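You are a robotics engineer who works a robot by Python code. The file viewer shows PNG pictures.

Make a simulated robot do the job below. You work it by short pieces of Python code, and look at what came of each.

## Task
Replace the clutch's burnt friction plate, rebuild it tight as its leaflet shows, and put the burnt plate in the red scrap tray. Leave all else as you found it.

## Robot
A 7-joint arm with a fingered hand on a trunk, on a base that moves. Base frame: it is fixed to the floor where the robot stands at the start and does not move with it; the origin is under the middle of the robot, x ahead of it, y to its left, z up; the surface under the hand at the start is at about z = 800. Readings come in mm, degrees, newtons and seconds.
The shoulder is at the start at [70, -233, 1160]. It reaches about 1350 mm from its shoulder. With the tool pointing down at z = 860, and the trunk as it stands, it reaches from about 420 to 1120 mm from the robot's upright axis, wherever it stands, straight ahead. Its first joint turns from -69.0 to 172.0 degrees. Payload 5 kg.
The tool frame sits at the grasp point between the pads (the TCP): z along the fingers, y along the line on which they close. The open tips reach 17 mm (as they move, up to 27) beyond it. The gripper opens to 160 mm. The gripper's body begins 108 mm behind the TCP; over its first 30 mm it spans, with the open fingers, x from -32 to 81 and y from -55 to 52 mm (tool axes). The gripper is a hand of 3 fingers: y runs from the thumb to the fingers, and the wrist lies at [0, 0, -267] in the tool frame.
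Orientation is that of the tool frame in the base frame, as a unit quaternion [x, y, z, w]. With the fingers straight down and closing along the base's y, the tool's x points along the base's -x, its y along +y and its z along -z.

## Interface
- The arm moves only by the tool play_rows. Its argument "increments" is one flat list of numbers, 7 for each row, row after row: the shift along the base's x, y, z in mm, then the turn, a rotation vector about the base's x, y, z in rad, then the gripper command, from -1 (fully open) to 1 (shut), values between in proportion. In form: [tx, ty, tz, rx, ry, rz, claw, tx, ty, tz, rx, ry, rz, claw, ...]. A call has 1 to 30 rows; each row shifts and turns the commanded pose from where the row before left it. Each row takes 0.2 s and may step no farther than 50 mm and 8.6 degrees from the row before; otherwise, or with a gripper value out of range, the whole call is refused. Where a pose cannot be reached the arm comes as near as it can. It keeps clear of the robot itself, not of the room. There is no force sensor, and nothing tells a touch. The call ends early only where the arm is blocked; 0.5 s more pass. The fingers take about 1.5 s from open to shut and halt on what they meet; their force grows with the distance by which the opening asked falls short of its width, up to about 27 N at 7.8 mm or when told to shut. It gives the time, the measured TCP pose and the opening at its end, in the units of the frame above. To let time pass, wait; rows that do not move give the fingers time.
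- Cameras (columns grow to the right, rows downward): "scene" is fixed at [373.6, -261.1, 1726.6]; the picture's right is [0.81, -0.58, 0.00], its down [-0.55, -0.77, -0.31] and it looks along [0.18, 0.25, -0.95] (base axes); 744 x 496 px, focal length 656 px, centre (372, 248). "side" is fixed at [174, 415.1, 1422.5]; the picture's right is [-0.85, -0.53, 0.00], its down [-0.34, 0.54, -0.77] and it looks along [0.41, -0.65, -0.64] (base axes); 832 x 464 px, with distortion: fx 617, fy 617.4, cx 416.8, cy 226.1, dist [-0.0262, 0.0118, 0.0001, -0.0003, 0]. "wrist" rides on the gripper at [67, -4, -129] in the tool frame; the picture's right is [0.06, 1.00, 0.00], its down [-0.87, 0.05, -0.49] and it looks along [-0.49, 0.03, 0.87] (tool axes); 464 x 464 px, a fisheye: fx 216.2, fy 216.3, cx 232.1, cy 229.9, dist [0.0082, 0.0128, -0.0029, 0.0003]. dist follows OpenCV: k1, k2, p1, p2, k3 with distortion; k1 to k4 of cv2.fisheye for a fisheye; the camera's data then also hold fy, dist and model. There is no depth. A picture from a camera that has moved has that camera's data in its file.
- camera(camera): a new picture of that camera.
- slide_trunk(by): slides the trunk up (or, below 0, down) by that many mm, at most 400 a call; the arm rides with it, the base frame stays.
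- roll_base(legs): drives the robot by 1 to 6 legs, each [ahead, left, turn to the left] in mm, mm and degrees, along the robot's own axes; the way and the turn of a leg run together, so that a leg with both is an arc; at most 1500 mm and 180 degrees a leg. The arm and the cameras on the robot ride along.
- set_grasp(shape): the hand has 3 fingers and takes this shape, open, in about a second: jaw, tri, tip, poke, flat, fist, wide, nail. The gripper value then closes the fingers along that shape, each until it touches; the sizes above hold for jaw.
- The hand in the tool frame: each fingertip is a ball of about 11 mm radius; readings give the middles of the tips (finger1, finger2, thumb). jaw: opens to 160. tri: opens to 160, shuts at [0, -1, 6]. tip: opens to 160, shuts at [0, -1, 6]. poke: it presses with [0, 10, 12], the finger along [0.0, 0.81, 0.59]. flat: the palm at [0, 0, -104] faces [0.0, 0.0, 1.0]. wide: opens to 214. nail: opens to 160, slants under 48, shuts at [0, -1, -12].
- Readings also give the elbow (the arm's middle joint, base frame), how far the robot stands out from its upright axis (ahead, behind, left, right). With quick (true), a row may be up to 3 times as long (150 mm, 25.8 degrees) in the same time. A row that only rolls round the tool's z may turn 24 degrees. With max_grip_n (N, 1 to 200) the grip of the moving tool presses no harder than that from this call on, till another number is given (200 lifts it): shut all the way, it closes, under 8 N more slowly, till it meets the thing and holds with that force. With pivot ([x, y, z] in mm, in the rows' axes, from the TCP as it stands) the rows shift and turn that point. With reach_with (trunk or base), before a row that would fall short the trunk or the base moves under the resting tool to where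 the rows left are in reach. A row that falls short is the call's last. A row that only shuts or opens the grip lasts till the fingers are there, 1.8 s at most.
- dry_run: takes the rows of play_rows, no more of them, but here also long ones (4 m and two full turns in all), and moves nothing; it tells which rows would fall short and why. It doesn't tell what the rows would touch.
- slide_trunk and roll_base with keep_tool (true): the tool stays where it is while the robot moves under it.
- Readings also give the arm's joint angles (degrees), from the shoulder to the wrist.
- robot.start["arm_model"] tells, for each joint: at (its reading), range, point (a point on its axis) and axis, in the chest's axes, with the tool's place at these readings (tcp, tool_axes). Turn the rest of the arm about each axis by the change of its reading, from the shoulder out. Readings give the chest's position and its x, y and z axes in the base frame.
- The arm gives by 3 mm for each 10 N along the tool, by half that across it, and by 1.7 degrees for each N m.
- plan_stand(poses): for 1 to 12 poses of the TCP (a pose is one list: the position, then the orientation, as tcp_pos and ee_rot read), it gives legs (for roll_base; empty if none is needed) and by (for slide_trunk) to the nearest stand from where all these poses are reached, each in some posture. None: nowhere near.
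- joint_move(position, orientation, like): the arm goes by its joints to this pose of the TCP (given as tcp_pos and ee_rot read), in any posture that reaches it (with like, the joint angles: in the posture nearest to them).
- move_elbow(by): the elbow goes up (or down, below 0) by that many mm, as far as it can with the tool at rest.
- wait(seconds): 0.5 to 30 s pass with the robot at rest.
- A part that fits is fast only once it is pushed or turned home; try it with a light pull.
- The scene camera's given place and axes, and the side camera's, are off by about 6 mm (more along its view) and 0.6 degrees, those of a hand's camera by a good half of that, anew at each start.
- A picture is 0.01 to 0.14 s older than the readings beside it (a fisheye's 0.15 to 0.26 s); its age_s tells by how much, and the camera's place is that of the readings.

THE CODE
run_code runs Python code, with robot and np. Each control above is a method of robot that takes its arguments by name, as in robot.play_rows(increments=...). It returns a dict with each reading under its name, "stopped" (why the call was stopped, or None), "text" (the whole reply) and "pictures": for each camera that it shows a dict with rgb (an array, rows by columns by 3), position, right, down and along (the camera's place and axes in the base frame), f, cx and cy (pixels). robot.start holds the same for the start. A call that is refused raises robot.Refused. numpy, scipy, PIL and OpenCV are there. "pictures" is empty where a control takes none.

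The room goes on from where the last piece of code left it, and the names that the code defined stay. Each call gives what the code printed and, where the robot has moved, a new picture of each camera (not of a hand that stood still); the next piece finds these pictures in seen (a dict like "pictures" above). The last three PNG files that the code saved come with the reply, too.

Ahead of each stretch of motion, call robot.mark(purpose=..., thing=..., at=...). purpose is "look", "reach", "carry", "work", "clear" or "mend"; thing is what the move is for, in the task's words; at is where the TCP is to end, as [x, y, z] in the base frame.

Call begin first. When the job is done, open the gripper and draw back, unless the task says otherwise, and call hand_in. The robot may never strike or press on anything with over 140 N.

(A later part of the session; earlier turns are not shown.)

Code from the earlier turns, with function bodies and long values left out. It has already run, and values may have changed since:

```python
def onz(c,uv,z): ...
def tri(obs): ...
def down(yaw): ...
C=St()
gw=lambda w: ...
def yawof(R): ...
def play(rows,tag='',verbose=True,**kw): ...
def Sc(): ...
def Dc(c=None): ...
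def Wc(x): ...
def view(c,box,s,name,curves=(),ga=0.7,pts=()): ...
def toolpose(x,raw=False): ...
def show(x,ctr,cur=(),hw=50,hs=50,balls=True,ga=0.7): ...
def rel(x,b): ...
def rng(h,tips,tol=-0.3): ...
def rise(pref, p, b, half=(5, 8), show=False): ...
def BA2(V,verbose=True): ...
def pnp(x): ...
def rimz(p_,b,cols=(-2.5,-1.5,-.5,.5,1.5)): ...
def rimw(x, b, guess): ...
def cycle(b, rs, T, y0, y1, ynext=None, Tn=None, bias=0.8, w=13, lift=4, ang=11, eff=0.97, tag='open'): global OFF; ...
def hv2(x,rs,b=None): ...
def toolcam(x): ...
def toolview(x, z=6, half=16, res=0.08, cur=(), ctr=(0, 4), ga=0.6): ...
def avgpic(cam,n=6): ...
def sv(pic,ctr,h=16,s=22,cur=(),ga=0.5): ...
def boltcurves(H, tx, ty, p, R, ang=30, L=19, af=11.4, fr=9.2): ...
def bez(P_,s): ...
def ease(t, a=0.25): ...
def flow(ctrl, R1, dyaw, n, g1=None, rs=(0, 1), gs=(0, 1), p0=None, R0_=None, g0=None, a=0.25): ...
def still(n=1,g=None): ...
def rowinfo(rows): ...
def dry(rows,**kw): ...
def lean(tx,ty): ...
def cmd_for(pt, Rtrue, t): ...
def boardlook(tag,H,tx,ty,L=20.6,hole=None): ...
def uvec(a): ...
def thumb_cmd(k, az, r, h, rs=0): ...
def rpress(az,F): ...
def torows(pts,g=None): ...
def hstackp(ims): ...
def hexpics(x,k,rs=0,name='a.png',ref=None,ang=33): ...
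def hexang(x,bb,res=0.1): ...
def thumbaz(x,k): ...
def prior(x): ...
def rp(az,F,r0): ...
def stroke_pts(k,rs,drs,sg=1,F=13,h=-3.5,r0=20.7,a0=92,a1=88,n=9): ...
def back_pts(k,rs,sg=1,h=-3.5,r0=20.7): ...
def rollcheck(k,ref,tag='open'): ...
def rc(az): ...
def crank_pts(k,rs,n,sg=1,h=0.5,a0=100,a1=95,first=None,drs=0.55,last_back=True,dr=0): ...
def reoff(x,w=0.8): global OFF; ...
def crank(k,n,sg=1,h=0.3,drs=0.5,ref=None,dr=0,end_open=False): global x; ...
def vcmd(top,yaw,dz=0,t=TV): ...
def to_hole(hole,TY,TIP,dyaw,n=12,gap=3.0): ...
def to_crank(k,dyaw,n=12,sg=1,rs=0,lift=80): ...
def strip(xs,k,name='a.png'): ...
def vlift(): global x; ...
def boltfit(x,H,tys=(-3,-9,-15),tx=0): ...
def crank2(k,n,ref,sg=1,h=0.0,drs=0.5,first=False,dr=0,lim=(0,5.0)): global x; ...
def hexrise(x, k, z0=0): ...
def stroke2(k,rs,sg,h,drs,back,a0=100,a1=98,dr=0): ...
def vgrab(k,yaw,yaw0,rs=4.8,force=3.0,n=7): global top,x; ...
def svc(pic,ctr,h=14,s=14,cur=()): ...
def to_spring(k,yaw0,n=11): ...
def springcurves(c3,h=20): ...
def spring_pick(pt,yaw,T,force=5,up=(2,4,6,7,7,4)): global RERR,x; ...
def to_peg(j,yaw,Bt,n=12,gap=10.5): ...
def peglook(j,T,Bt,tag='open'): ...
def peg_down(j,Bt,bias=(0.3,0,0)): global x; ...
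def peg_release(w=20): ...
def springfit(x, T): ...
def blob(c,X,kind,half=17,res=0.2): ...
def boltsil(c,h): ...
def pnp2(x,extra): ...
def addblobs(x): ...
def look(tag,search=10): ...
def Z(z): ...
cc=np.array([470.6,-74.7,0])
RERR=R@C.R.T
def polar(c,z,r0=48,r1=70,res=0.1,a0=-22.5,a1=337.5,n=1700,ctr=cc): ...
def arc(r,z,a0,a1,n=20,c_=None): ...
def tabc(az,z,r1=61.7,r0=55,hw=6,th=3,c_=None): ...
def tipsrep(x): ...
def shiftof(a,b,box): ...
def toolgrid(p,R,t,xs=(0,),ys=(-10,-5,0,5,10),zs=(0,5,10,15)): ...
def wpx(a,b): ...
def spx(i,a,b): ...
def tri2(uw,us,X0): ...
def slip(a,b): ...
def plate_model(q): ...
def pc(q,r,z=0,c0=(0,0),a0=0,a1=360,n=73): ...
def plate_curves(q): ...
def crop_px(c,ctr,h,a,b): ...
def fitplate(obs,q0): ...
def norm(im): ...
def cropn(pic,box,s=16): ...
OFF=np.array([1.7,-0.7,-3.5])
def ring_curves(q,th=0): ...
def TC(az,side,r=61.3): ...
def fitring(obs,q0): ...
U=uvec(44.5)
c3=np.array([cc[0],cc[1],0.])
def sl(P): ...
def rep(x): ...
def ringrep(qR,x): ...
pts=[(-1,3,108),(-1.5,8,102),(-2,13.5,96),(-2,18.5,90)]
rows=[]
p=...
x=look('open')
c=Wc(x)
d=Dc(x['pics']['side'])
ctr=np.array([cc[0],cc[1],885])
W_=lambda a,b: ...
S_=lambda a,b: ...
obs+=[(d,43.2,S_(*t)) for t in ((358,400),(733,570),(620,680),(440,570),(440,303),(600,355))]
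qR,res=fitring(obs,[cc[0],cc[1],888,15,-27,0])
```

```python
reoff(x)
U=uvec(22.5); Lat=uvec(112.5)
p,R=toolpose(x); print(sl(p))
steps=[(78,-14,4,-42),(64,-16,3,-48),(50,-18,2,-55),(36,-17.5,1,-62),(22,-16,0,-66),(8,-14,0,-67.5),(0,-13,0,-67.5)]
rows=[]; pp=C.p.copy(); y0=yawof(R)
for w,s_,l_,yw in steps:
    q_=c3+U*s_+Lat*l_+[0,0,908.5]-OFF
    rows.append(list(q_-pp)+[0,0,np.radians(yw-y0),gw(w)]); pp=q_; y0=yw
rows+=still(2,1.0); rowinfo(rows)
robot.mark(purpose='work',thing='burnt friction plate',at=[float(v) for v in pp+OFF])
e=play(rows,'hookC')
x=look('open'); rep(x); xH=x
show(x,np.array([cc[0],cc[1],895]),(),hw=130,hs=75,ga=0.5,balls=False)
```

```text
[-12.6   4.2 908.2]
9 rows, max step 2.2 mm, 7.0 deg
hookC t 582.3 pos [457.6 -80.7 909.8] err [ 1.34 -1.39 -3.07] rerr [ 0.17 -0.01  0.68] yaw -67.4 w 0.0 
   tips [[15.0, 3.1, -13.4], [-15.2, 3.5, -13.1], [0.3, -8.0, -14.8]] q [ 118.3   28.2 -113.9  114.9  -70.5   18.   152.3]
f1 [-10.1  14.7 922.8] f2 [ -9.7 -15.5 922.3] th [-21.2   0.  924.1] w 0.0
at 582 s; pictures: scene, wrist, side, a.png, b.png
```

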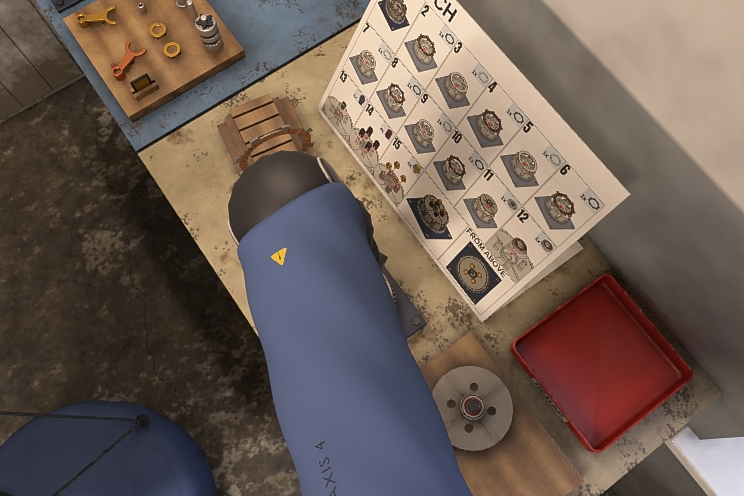

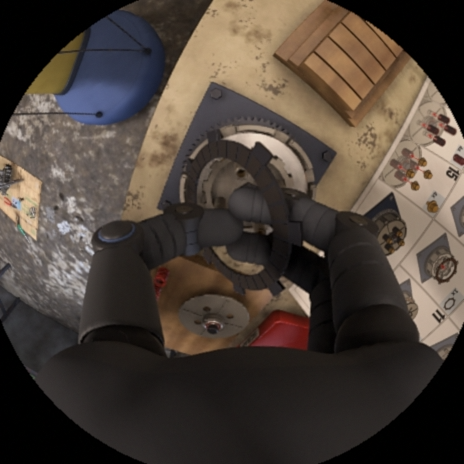

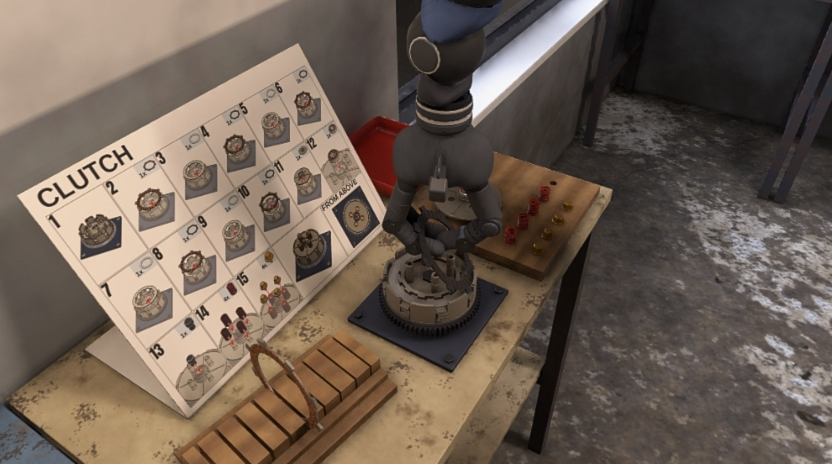

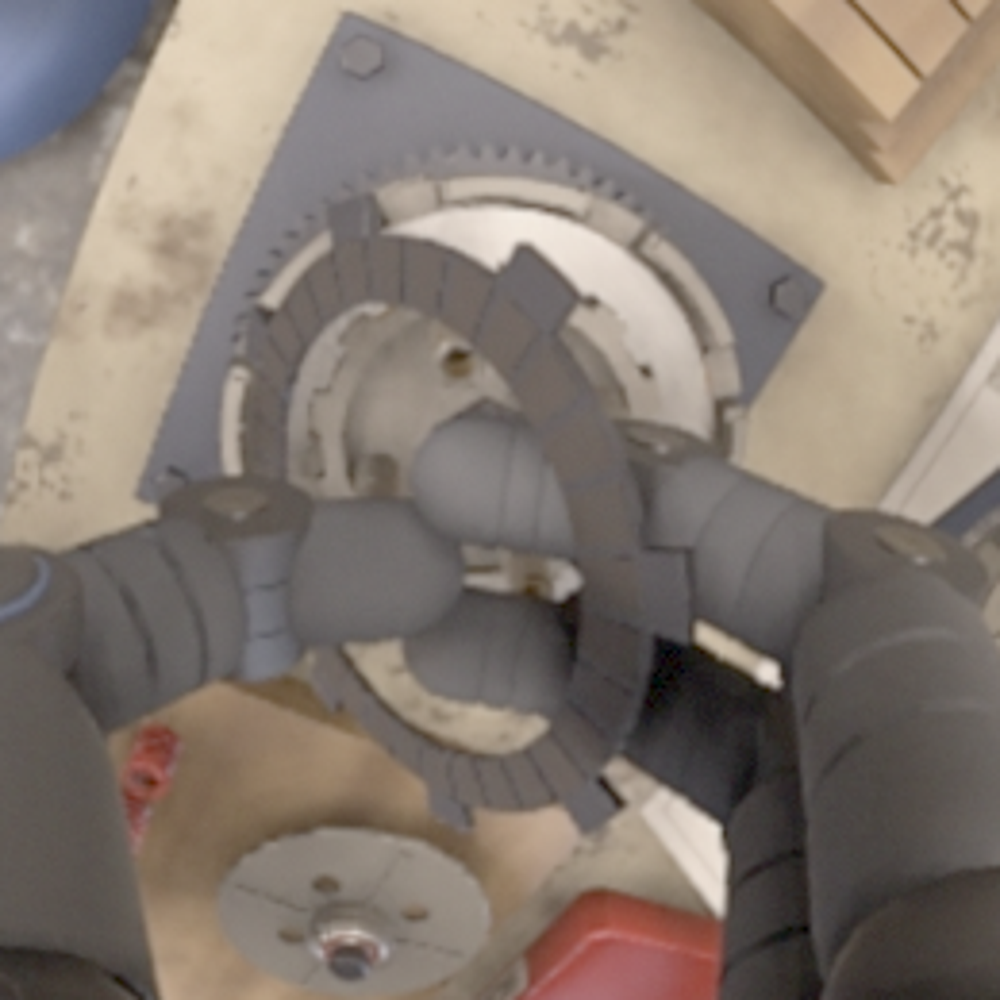

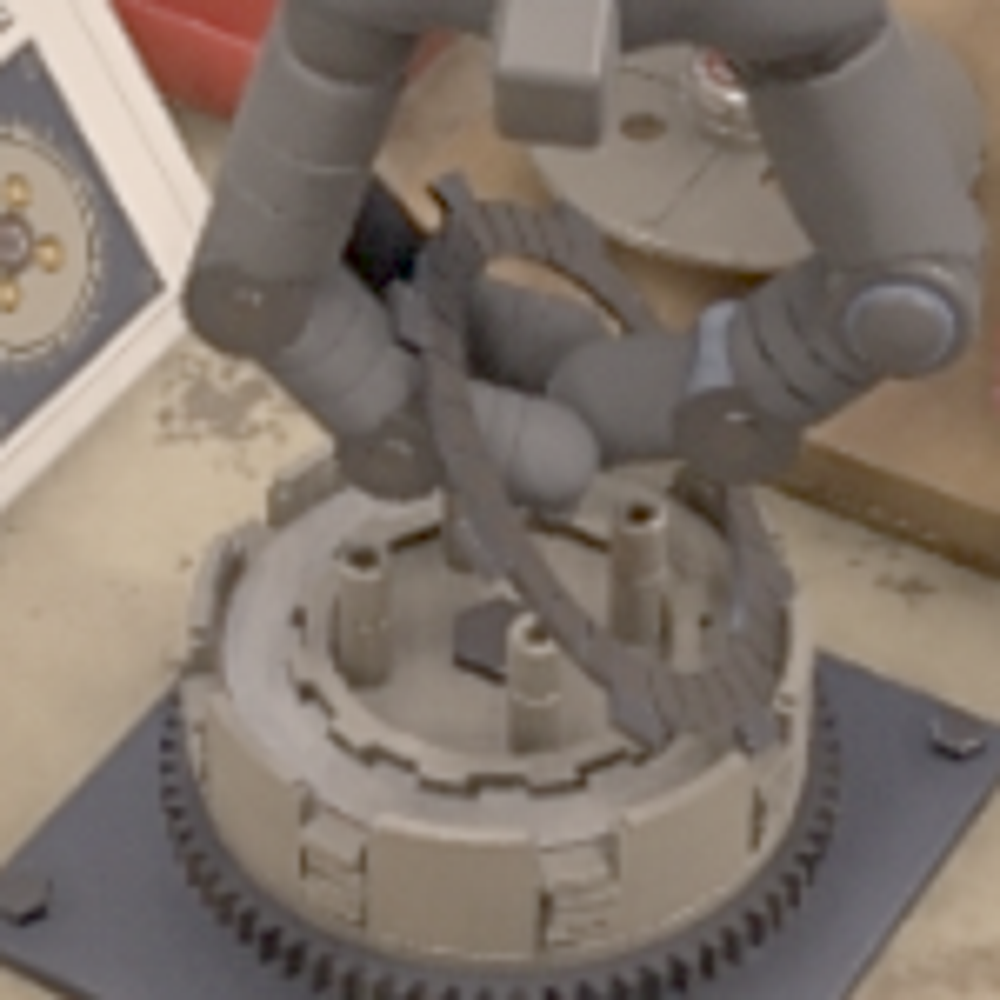

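```python
reoff(x)
pts=[(-19,913),(-30,922),(-43,931),(-53,941),(-57,954),(-57,966),(-57,972)]
P=[c3+U*a+[0,0,b]-OFF for a,b in pts]
robot.mark(purpose='carry',thing='burnt friction plate',at=[float(v) for v in P[-1]+OFF])
e=play(torows(P)+still(2),'hookD')
x=look('mov'); rep(x); xH=x
cS=Sc(); d=Dc(x['pics']['side'])
print('leaflet right bottom',tri([(cS,np.array([482,321.])),(d,np.array([391,222.]))]))
print('leaflet right top',tri([(cS,np.array([630,194.])),(d,np.array([298,43.5]))]))
for uv in ((510,347),(605,273),(693,375),(596,453)): print(onz(cS,np.array(uv,float),830).round(1))
print(tri([(cS,np.array([692,375.])),(d,np.array([380,117.]))]))
show(x,np.array([430,-95,930.]),(),hw=150,hs=90,ga=0.5,balls=False)
```

```text
hookD t 584.4 pos [417.6 -96.2 970.2] err [ 1.95 -0.22 -5.51] rerr [0.13 0.15 0.68] yaw -67.4 w 0.0 
   tips [[14.8, 4.4, -12.9], [-15.2, 3.5, -13.1], [0.3, -5.7, -15.5]] q [ 126.8   30.3 -115.4  120.4  -69.1   24.   155.2]
f1 [-52.7  15.  984.3] f2 [-53.6 -15.  984.3] th [-62.8   0.5 986.8] w 0.0
leaflet right bottom (array([ 615.84, -198.95,  800.93]), [array([-0.3,  0.5]), array([-0.5, -0.2])])
leaflet right top (array([ 764.17, -200.71, 1064.19]), [array([-0.4,  0.7]), array([-0.6, -0.3])])
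[[ 617.2 -250.9  830. ]]
[[ 794.1 -248.9  830. ]]
[[ 793.9 -425.5  830. ]]
[[ 619.6 -423.4  830. ]]
(array([ 791.4 , -425.88,  827.69]), [array([-0.9,  1.5]), array([-1.2, -0.4])])
at 584 s; pictures: scene, wrist, side, a.png, b.png
```

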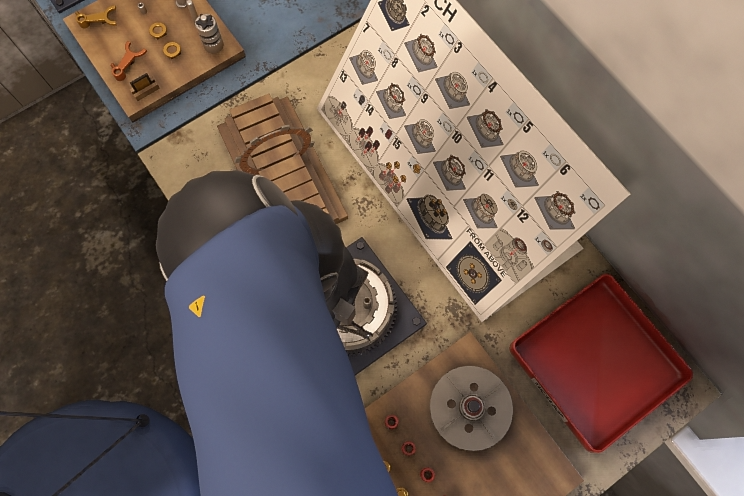

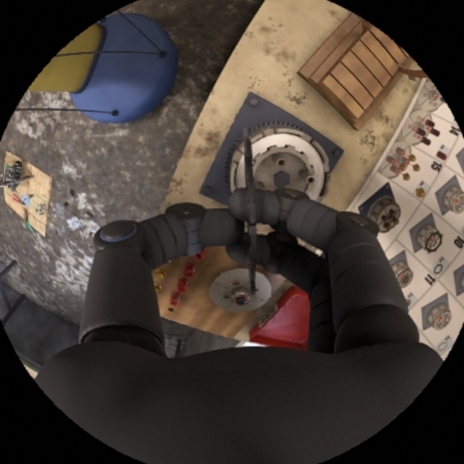

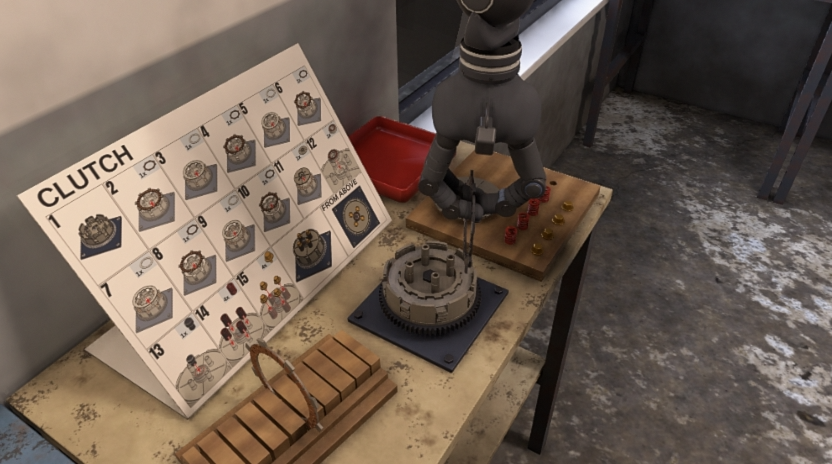

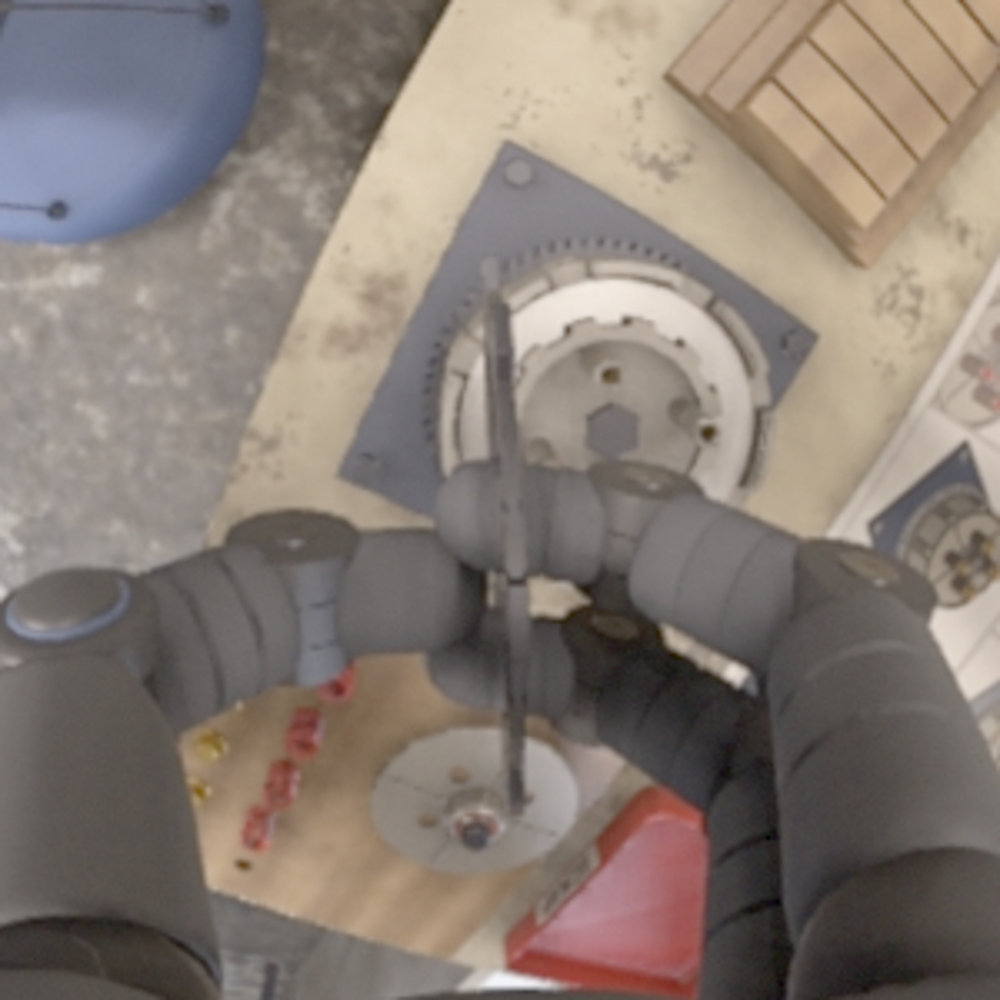

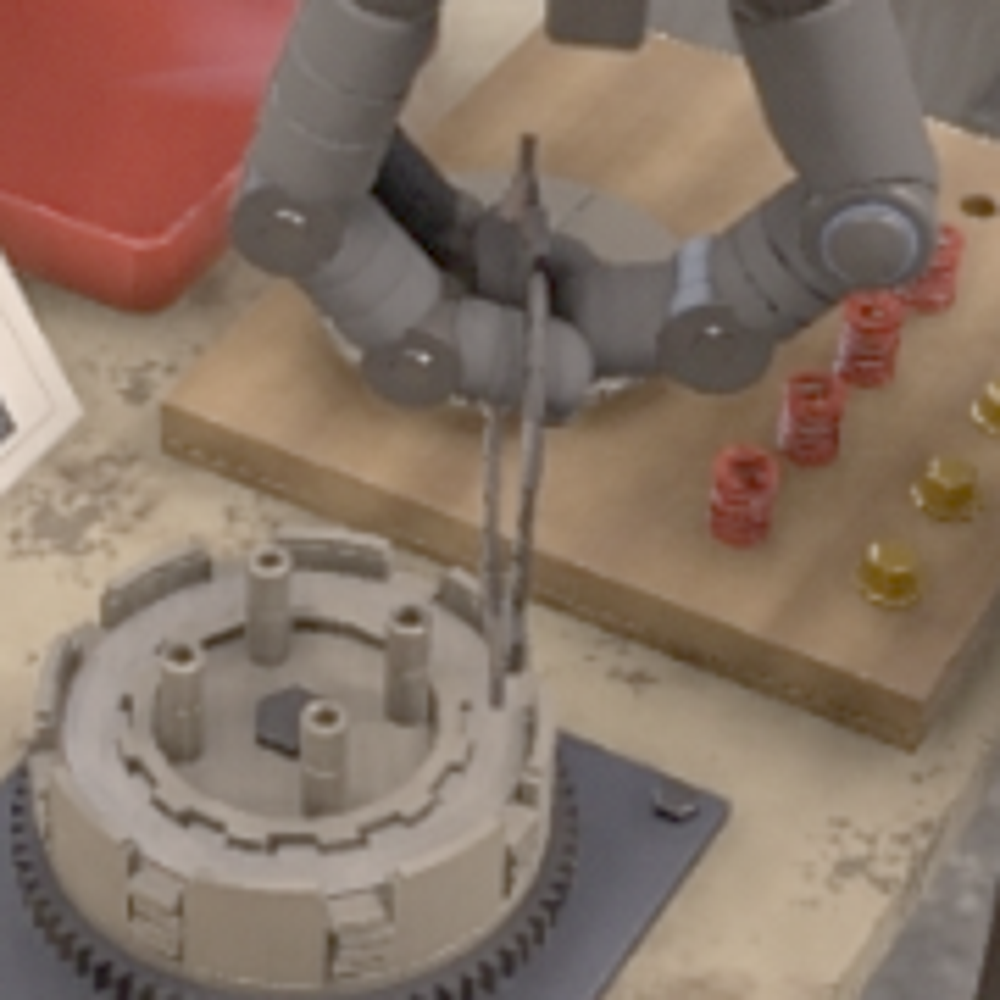

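```python
reoff(x); OFF=OFF+[-1,-1,0]
p1,R1=cmd_for(np.array([700.,-408.,884.]),down(0),(0,0,0))
robot.mark(purpose='carry',thing='burnt friction plate',at=[700.,-330.,809.])
a_=np.array([450.,-300.,975.]); b_=np.array([640.,-410.,990.]); c_=p1+[0,0,70]
rows=flow([a_,b_,c_,p1],R1,0-yawof(RERR@C.R),16,rs=(0.05,0.8),a=0.33)+still(2)
rowinfo(rows); A=np.array(rows); print((C.p+OFF+np.cumsum(A[:,:3],0)).round(0).tolist()); r=dry(rows)
```

```text
18 rows, max step 45.3 mm, 6.6 deg
[[418.0, -102.0, 971.0], [420.0, -114.0, 971.0], [425.0, -135.0, 972.0], [435.0, -163.0, 972.0], [451.0, -199.0, 972.0], [473.0, -238.0, 973.0], [500.0, -274.0, 973.0], [531.0, -308.0, 973.0], [564.0, -338.0, 971.0], [600.0, -365.0, 966.0], [639.0, -387.0, 958.0], [671.0, -401.0, 942.0], [691.0, -407.0, 921.0], [698.0, -408.0, 901.0], [700.0, -408.0, 888.0], [700.0, -408.0, 884.0], [700.0, -408.0, 884.0], [700.0, -408.0, 884.0]]
every row is in reach
fingertips at the last pose, as now bent (base frame): [[685.0, -402.0, 897.0], [715.0, -402.0, 897.0], [700.0, -413.0, 899.0]]
at 584 s; pictures: scene, wrist, side
```

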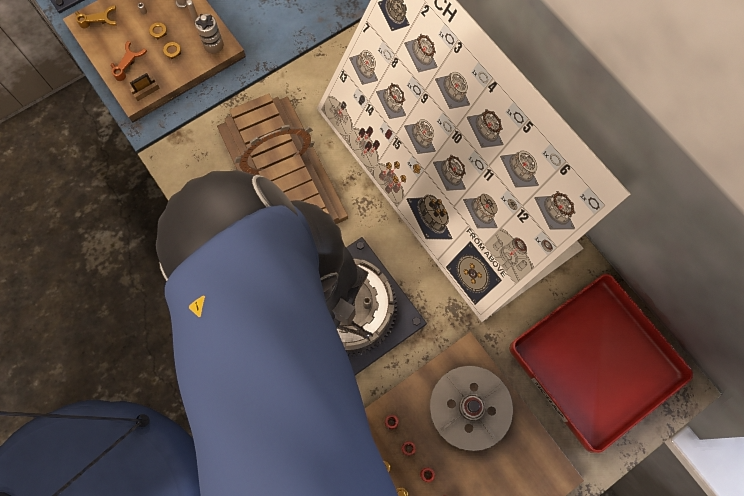

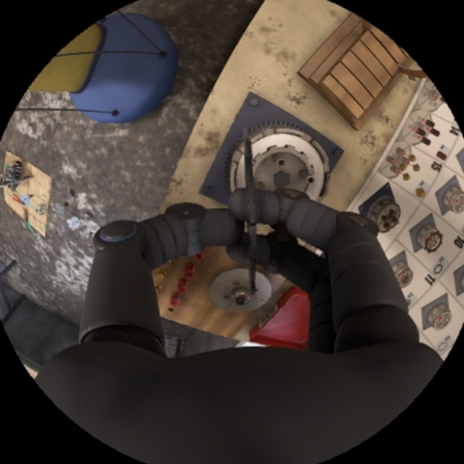

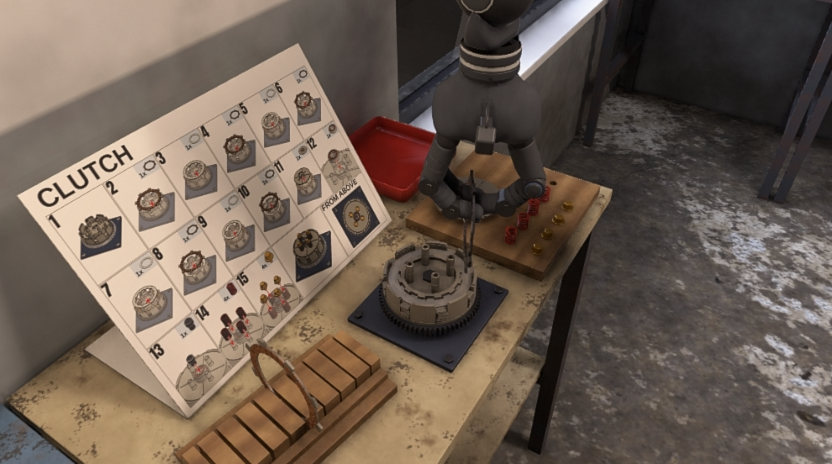

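```python
e=play(rows,'totray')
x=look('mov'); p,R=toolpose(x); print(p.round(1),yawof(R),p-C.p,len(x['obs'])); xT=x
show(x,np.array([700,-390,850.]),(),hw=170,hs=70,ga=0.55,balls=False)
```

```text
totray t 590.8 pos [ 699.  -406.8  883.6] err [ 0.14 -0.15 -4.66] rerr [-0.08  0.22  0.8 ] yaw 0.1 w 0.0 
   tips [[14.8, 4.4, -12.9], [-15.2, 3.5, -13.1], [0.3, -5.7, -15.5]] q [ 116.9   34.7 -132.5   75.1  -69.8   27.4   37.3]
[ 697.5 -409.5  884.5] -0.02727814689911159 [-1.37 -2.88 -3.73] 6
at 591 s; pictures: scene, wrist, side, a.png, b.png
```

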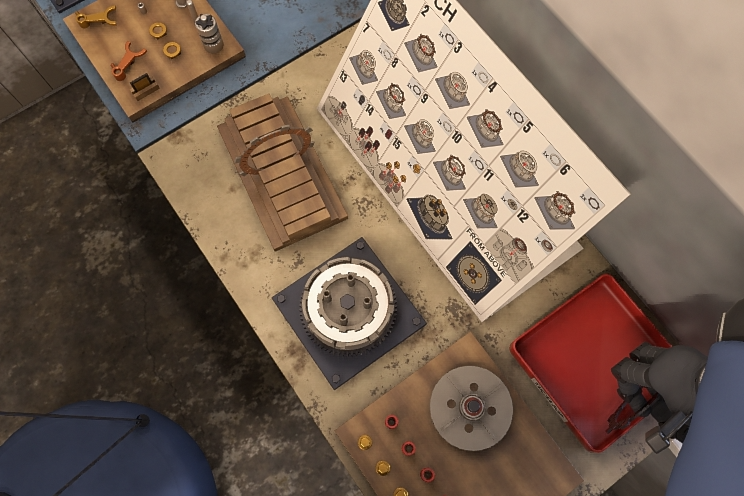

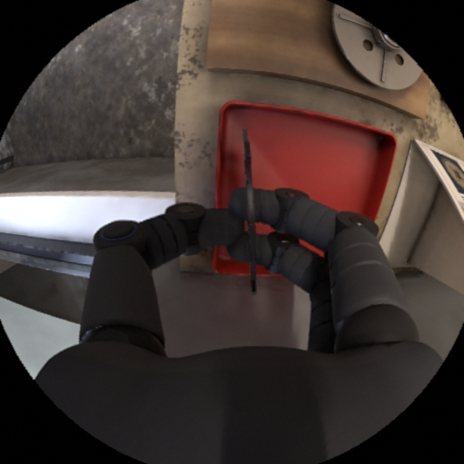

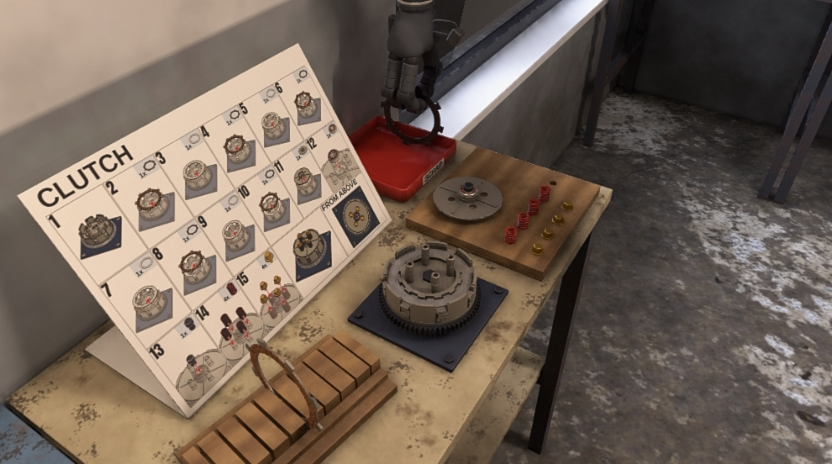

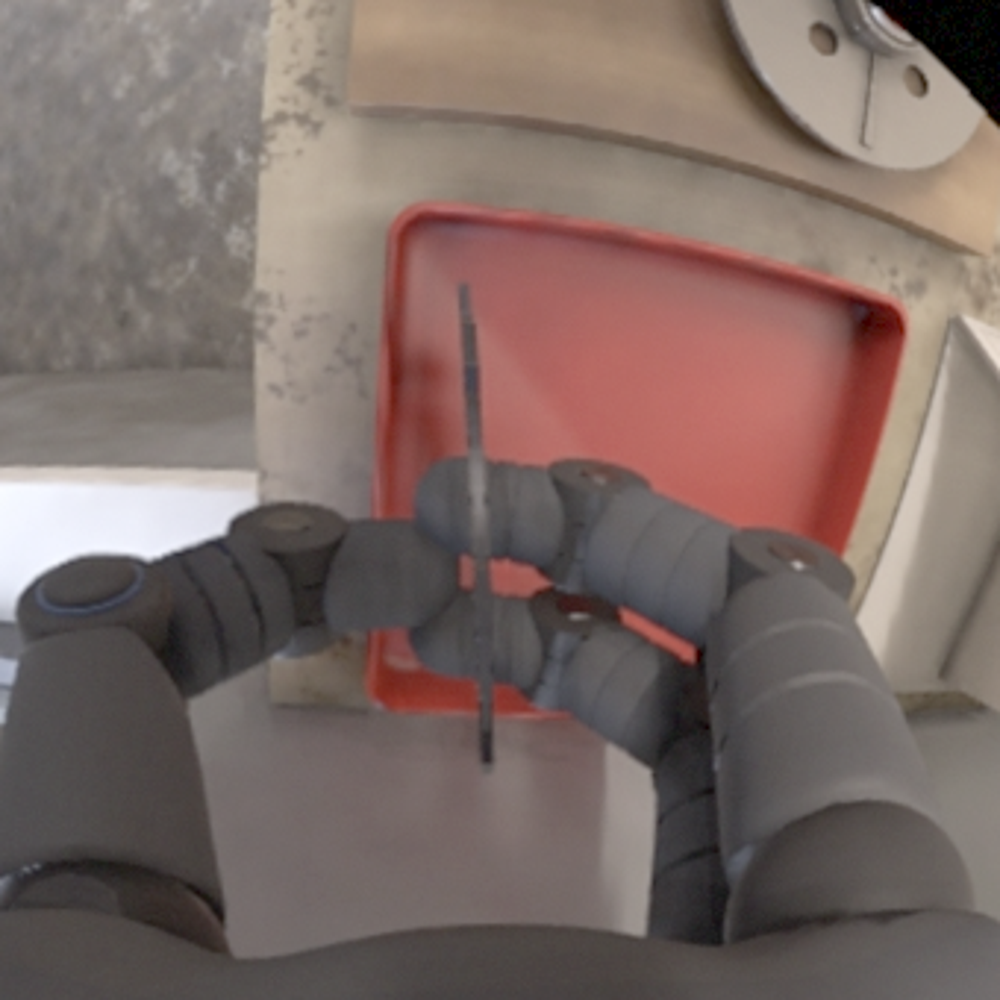

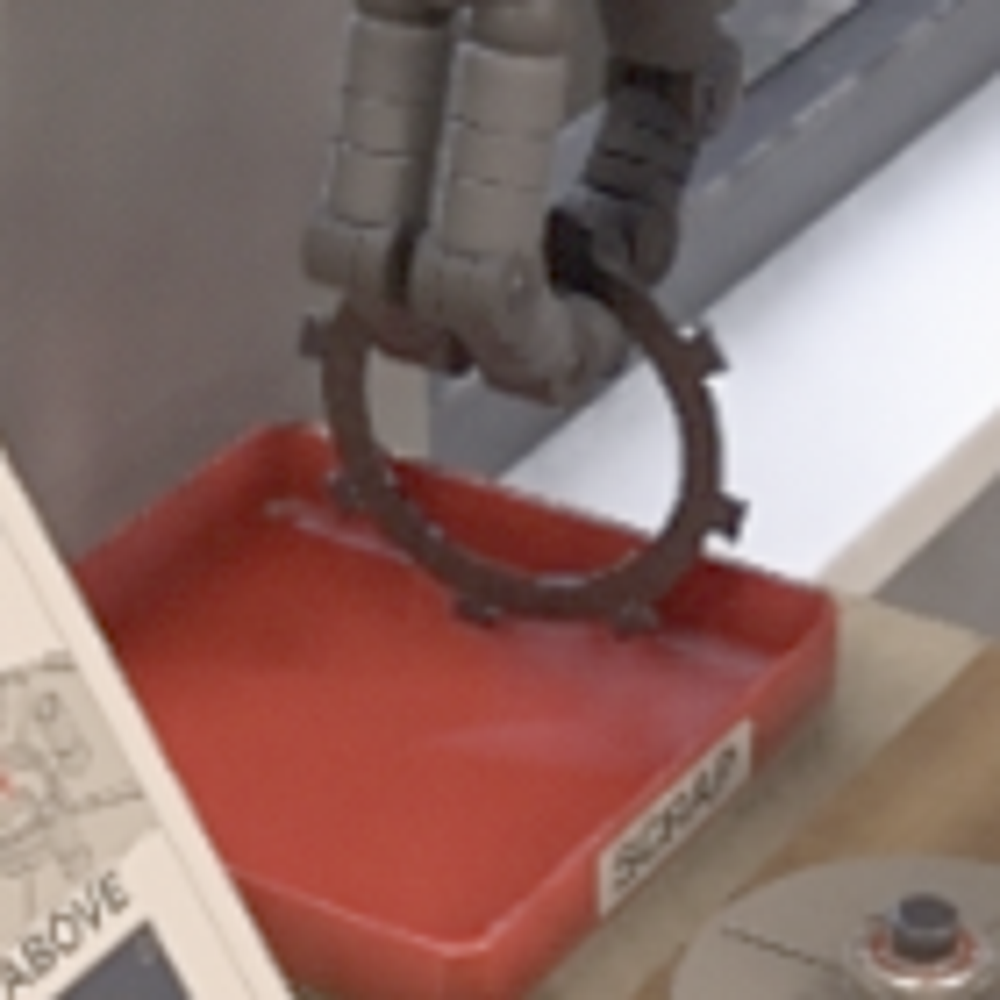

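```python
scT=avgpic('scene',14); sdT=avgpic('side',14)
reoff(x)
pts=[(-408,879),(-403,873),(-390,868),(-372,859),(-354,845),(-340,828),(-332,815),(-329,809)]
P=[np.array([700,a,b])-OFF for a,b in pts]
robot.mark(purpose='carry',thing='burnt friction plate',at=[700.,-329.,809.])
e=play(torows(P)+still(2),'laydown')
x=look('mov'); p,R=toolpose(x); print(p.round(1),p-C.p,len(x['obs']))
show(x,np.array([700,-345,815.]),(),hw=170,hs=70,ga=0.55,balls=False)
```

```text
laydown t 595.9 pos [ 701.3 -325.4  807.2] err [ 0.43  1.02 -5.64] rerr [-0.19  0.23  0.8 ] yaw 0.1 w 0.0 
   tips [[14.8, 4.4, -12.9], [-15.2, 3.5, -13.1], [0.3, -5.7, -15.5]] q [ 109.2   32.  -126.2   76.5  -68.4   21.3   43.6]
few landmarks 1
few landmarks 1
[ 701.4 -327.   808.9] [ 0.55 -0.55 -3.92] 1
at 596 s; pictures: scene, wrist, side, a.png, b.png
```

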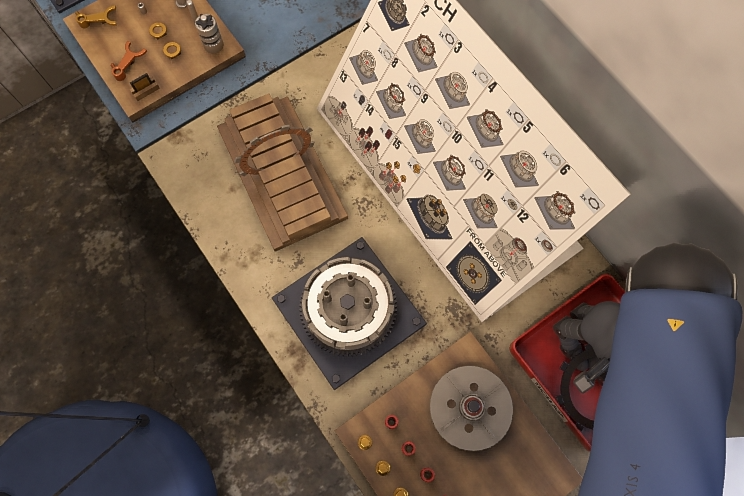

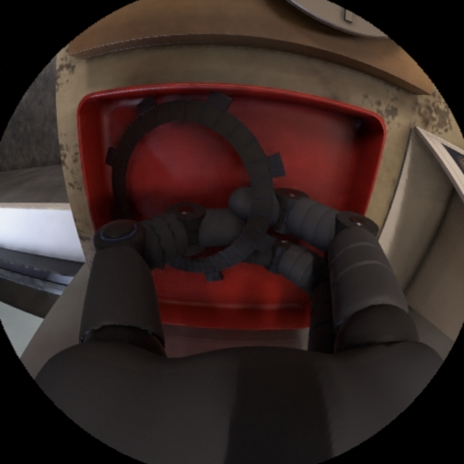

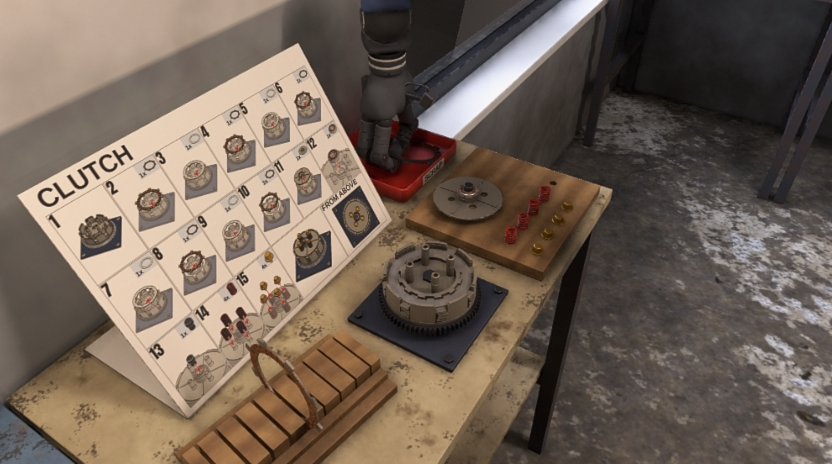

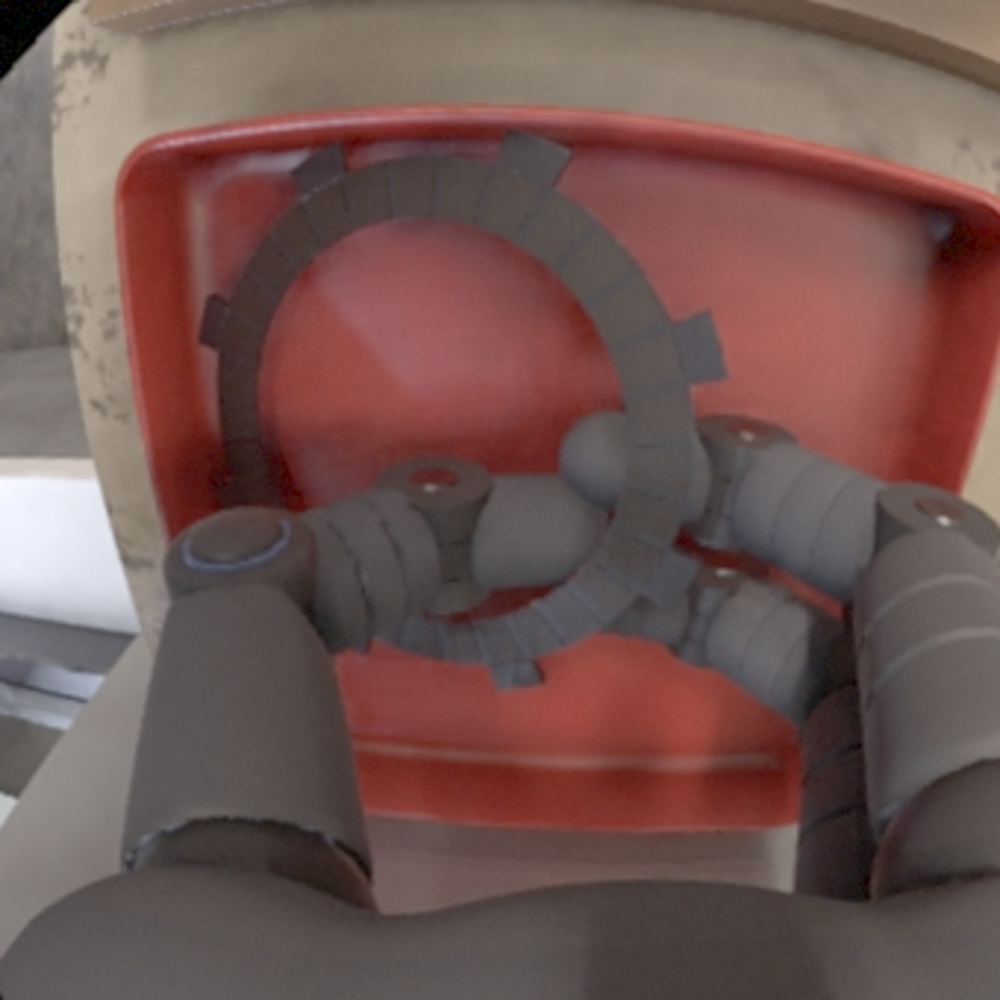

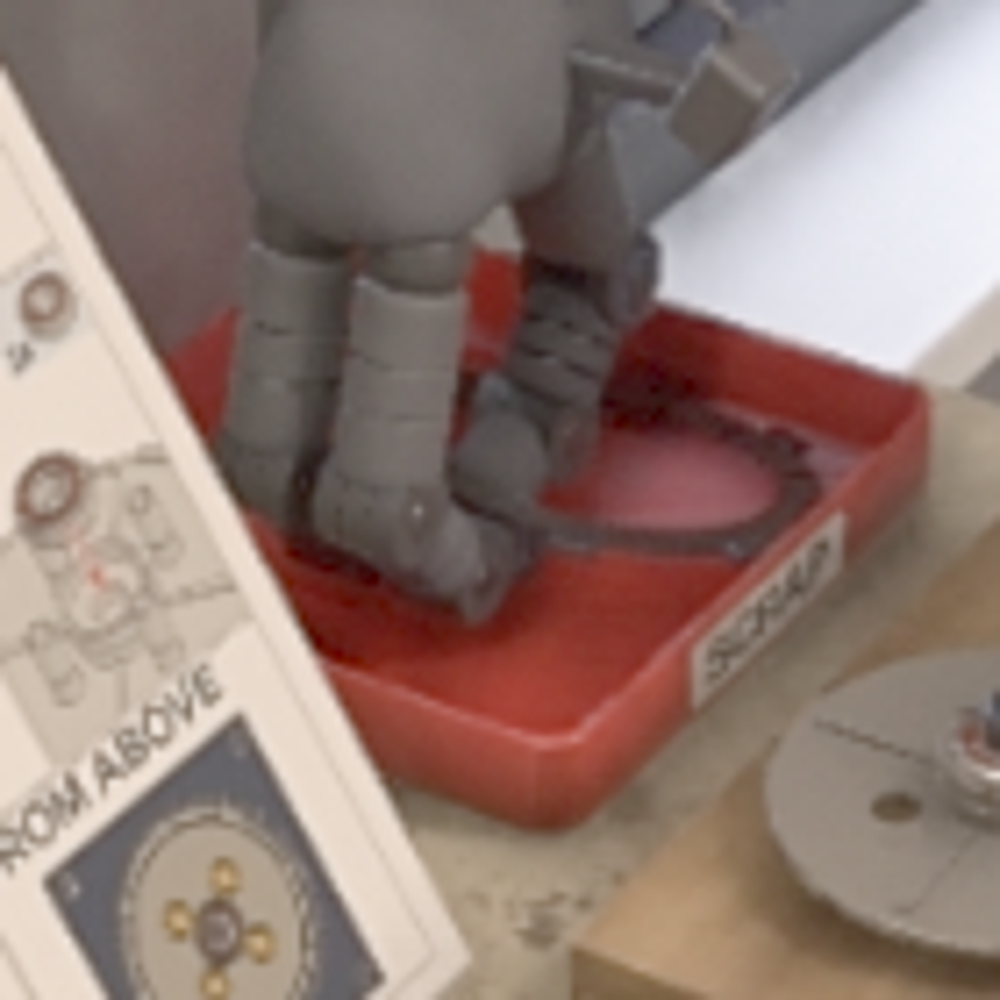

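```python
robot.mark(purpose='clear',thing='burnt friction plate',at=[701.,-311.,813.])
rows=[[0,4,0.5,0,0,0,gw(10)],[0,6,1.5,0,0,0,gw(20)],[0,6,2,0,0,0,gw(26)]]+still(2,gw(26))
e=play(rows,'slideoff')
x=look('mov'); p,R=toolpose(x); print(p.round(1),p-C.p)
show(x,np.array([700,-345,815.]),(),hw=170,hs=70,ga=0.55,balls=False)
cS=dict(Sc(),rgb=scT['rgb']); view(cS,(205,85,360,260),6,'c.png',(),0.7)
```

```text
slideoff t 597.2 pos [ 702.8 -311.4  812.5] err [ 1.93 -0.98 -4.34] rerr [-0.08  0.22  0.8 ] yaw 0.1 w 24.1 
   tips [[15.4, 23.7, -11.8], [-15.0, 22.8, -11.7], [-0.3, -25.2, -13.1]] q [ 109.1   31.2 -125.4   76.7  -68.8   21.2   44.6]
few landmarks 1
few landmarks 1
[ 701.8 -310.6  812.5] [ 0.97 -0.14 -4.35]
at 597 s; pictures: scene, wrist, side, a.png, b.png, c.png
```

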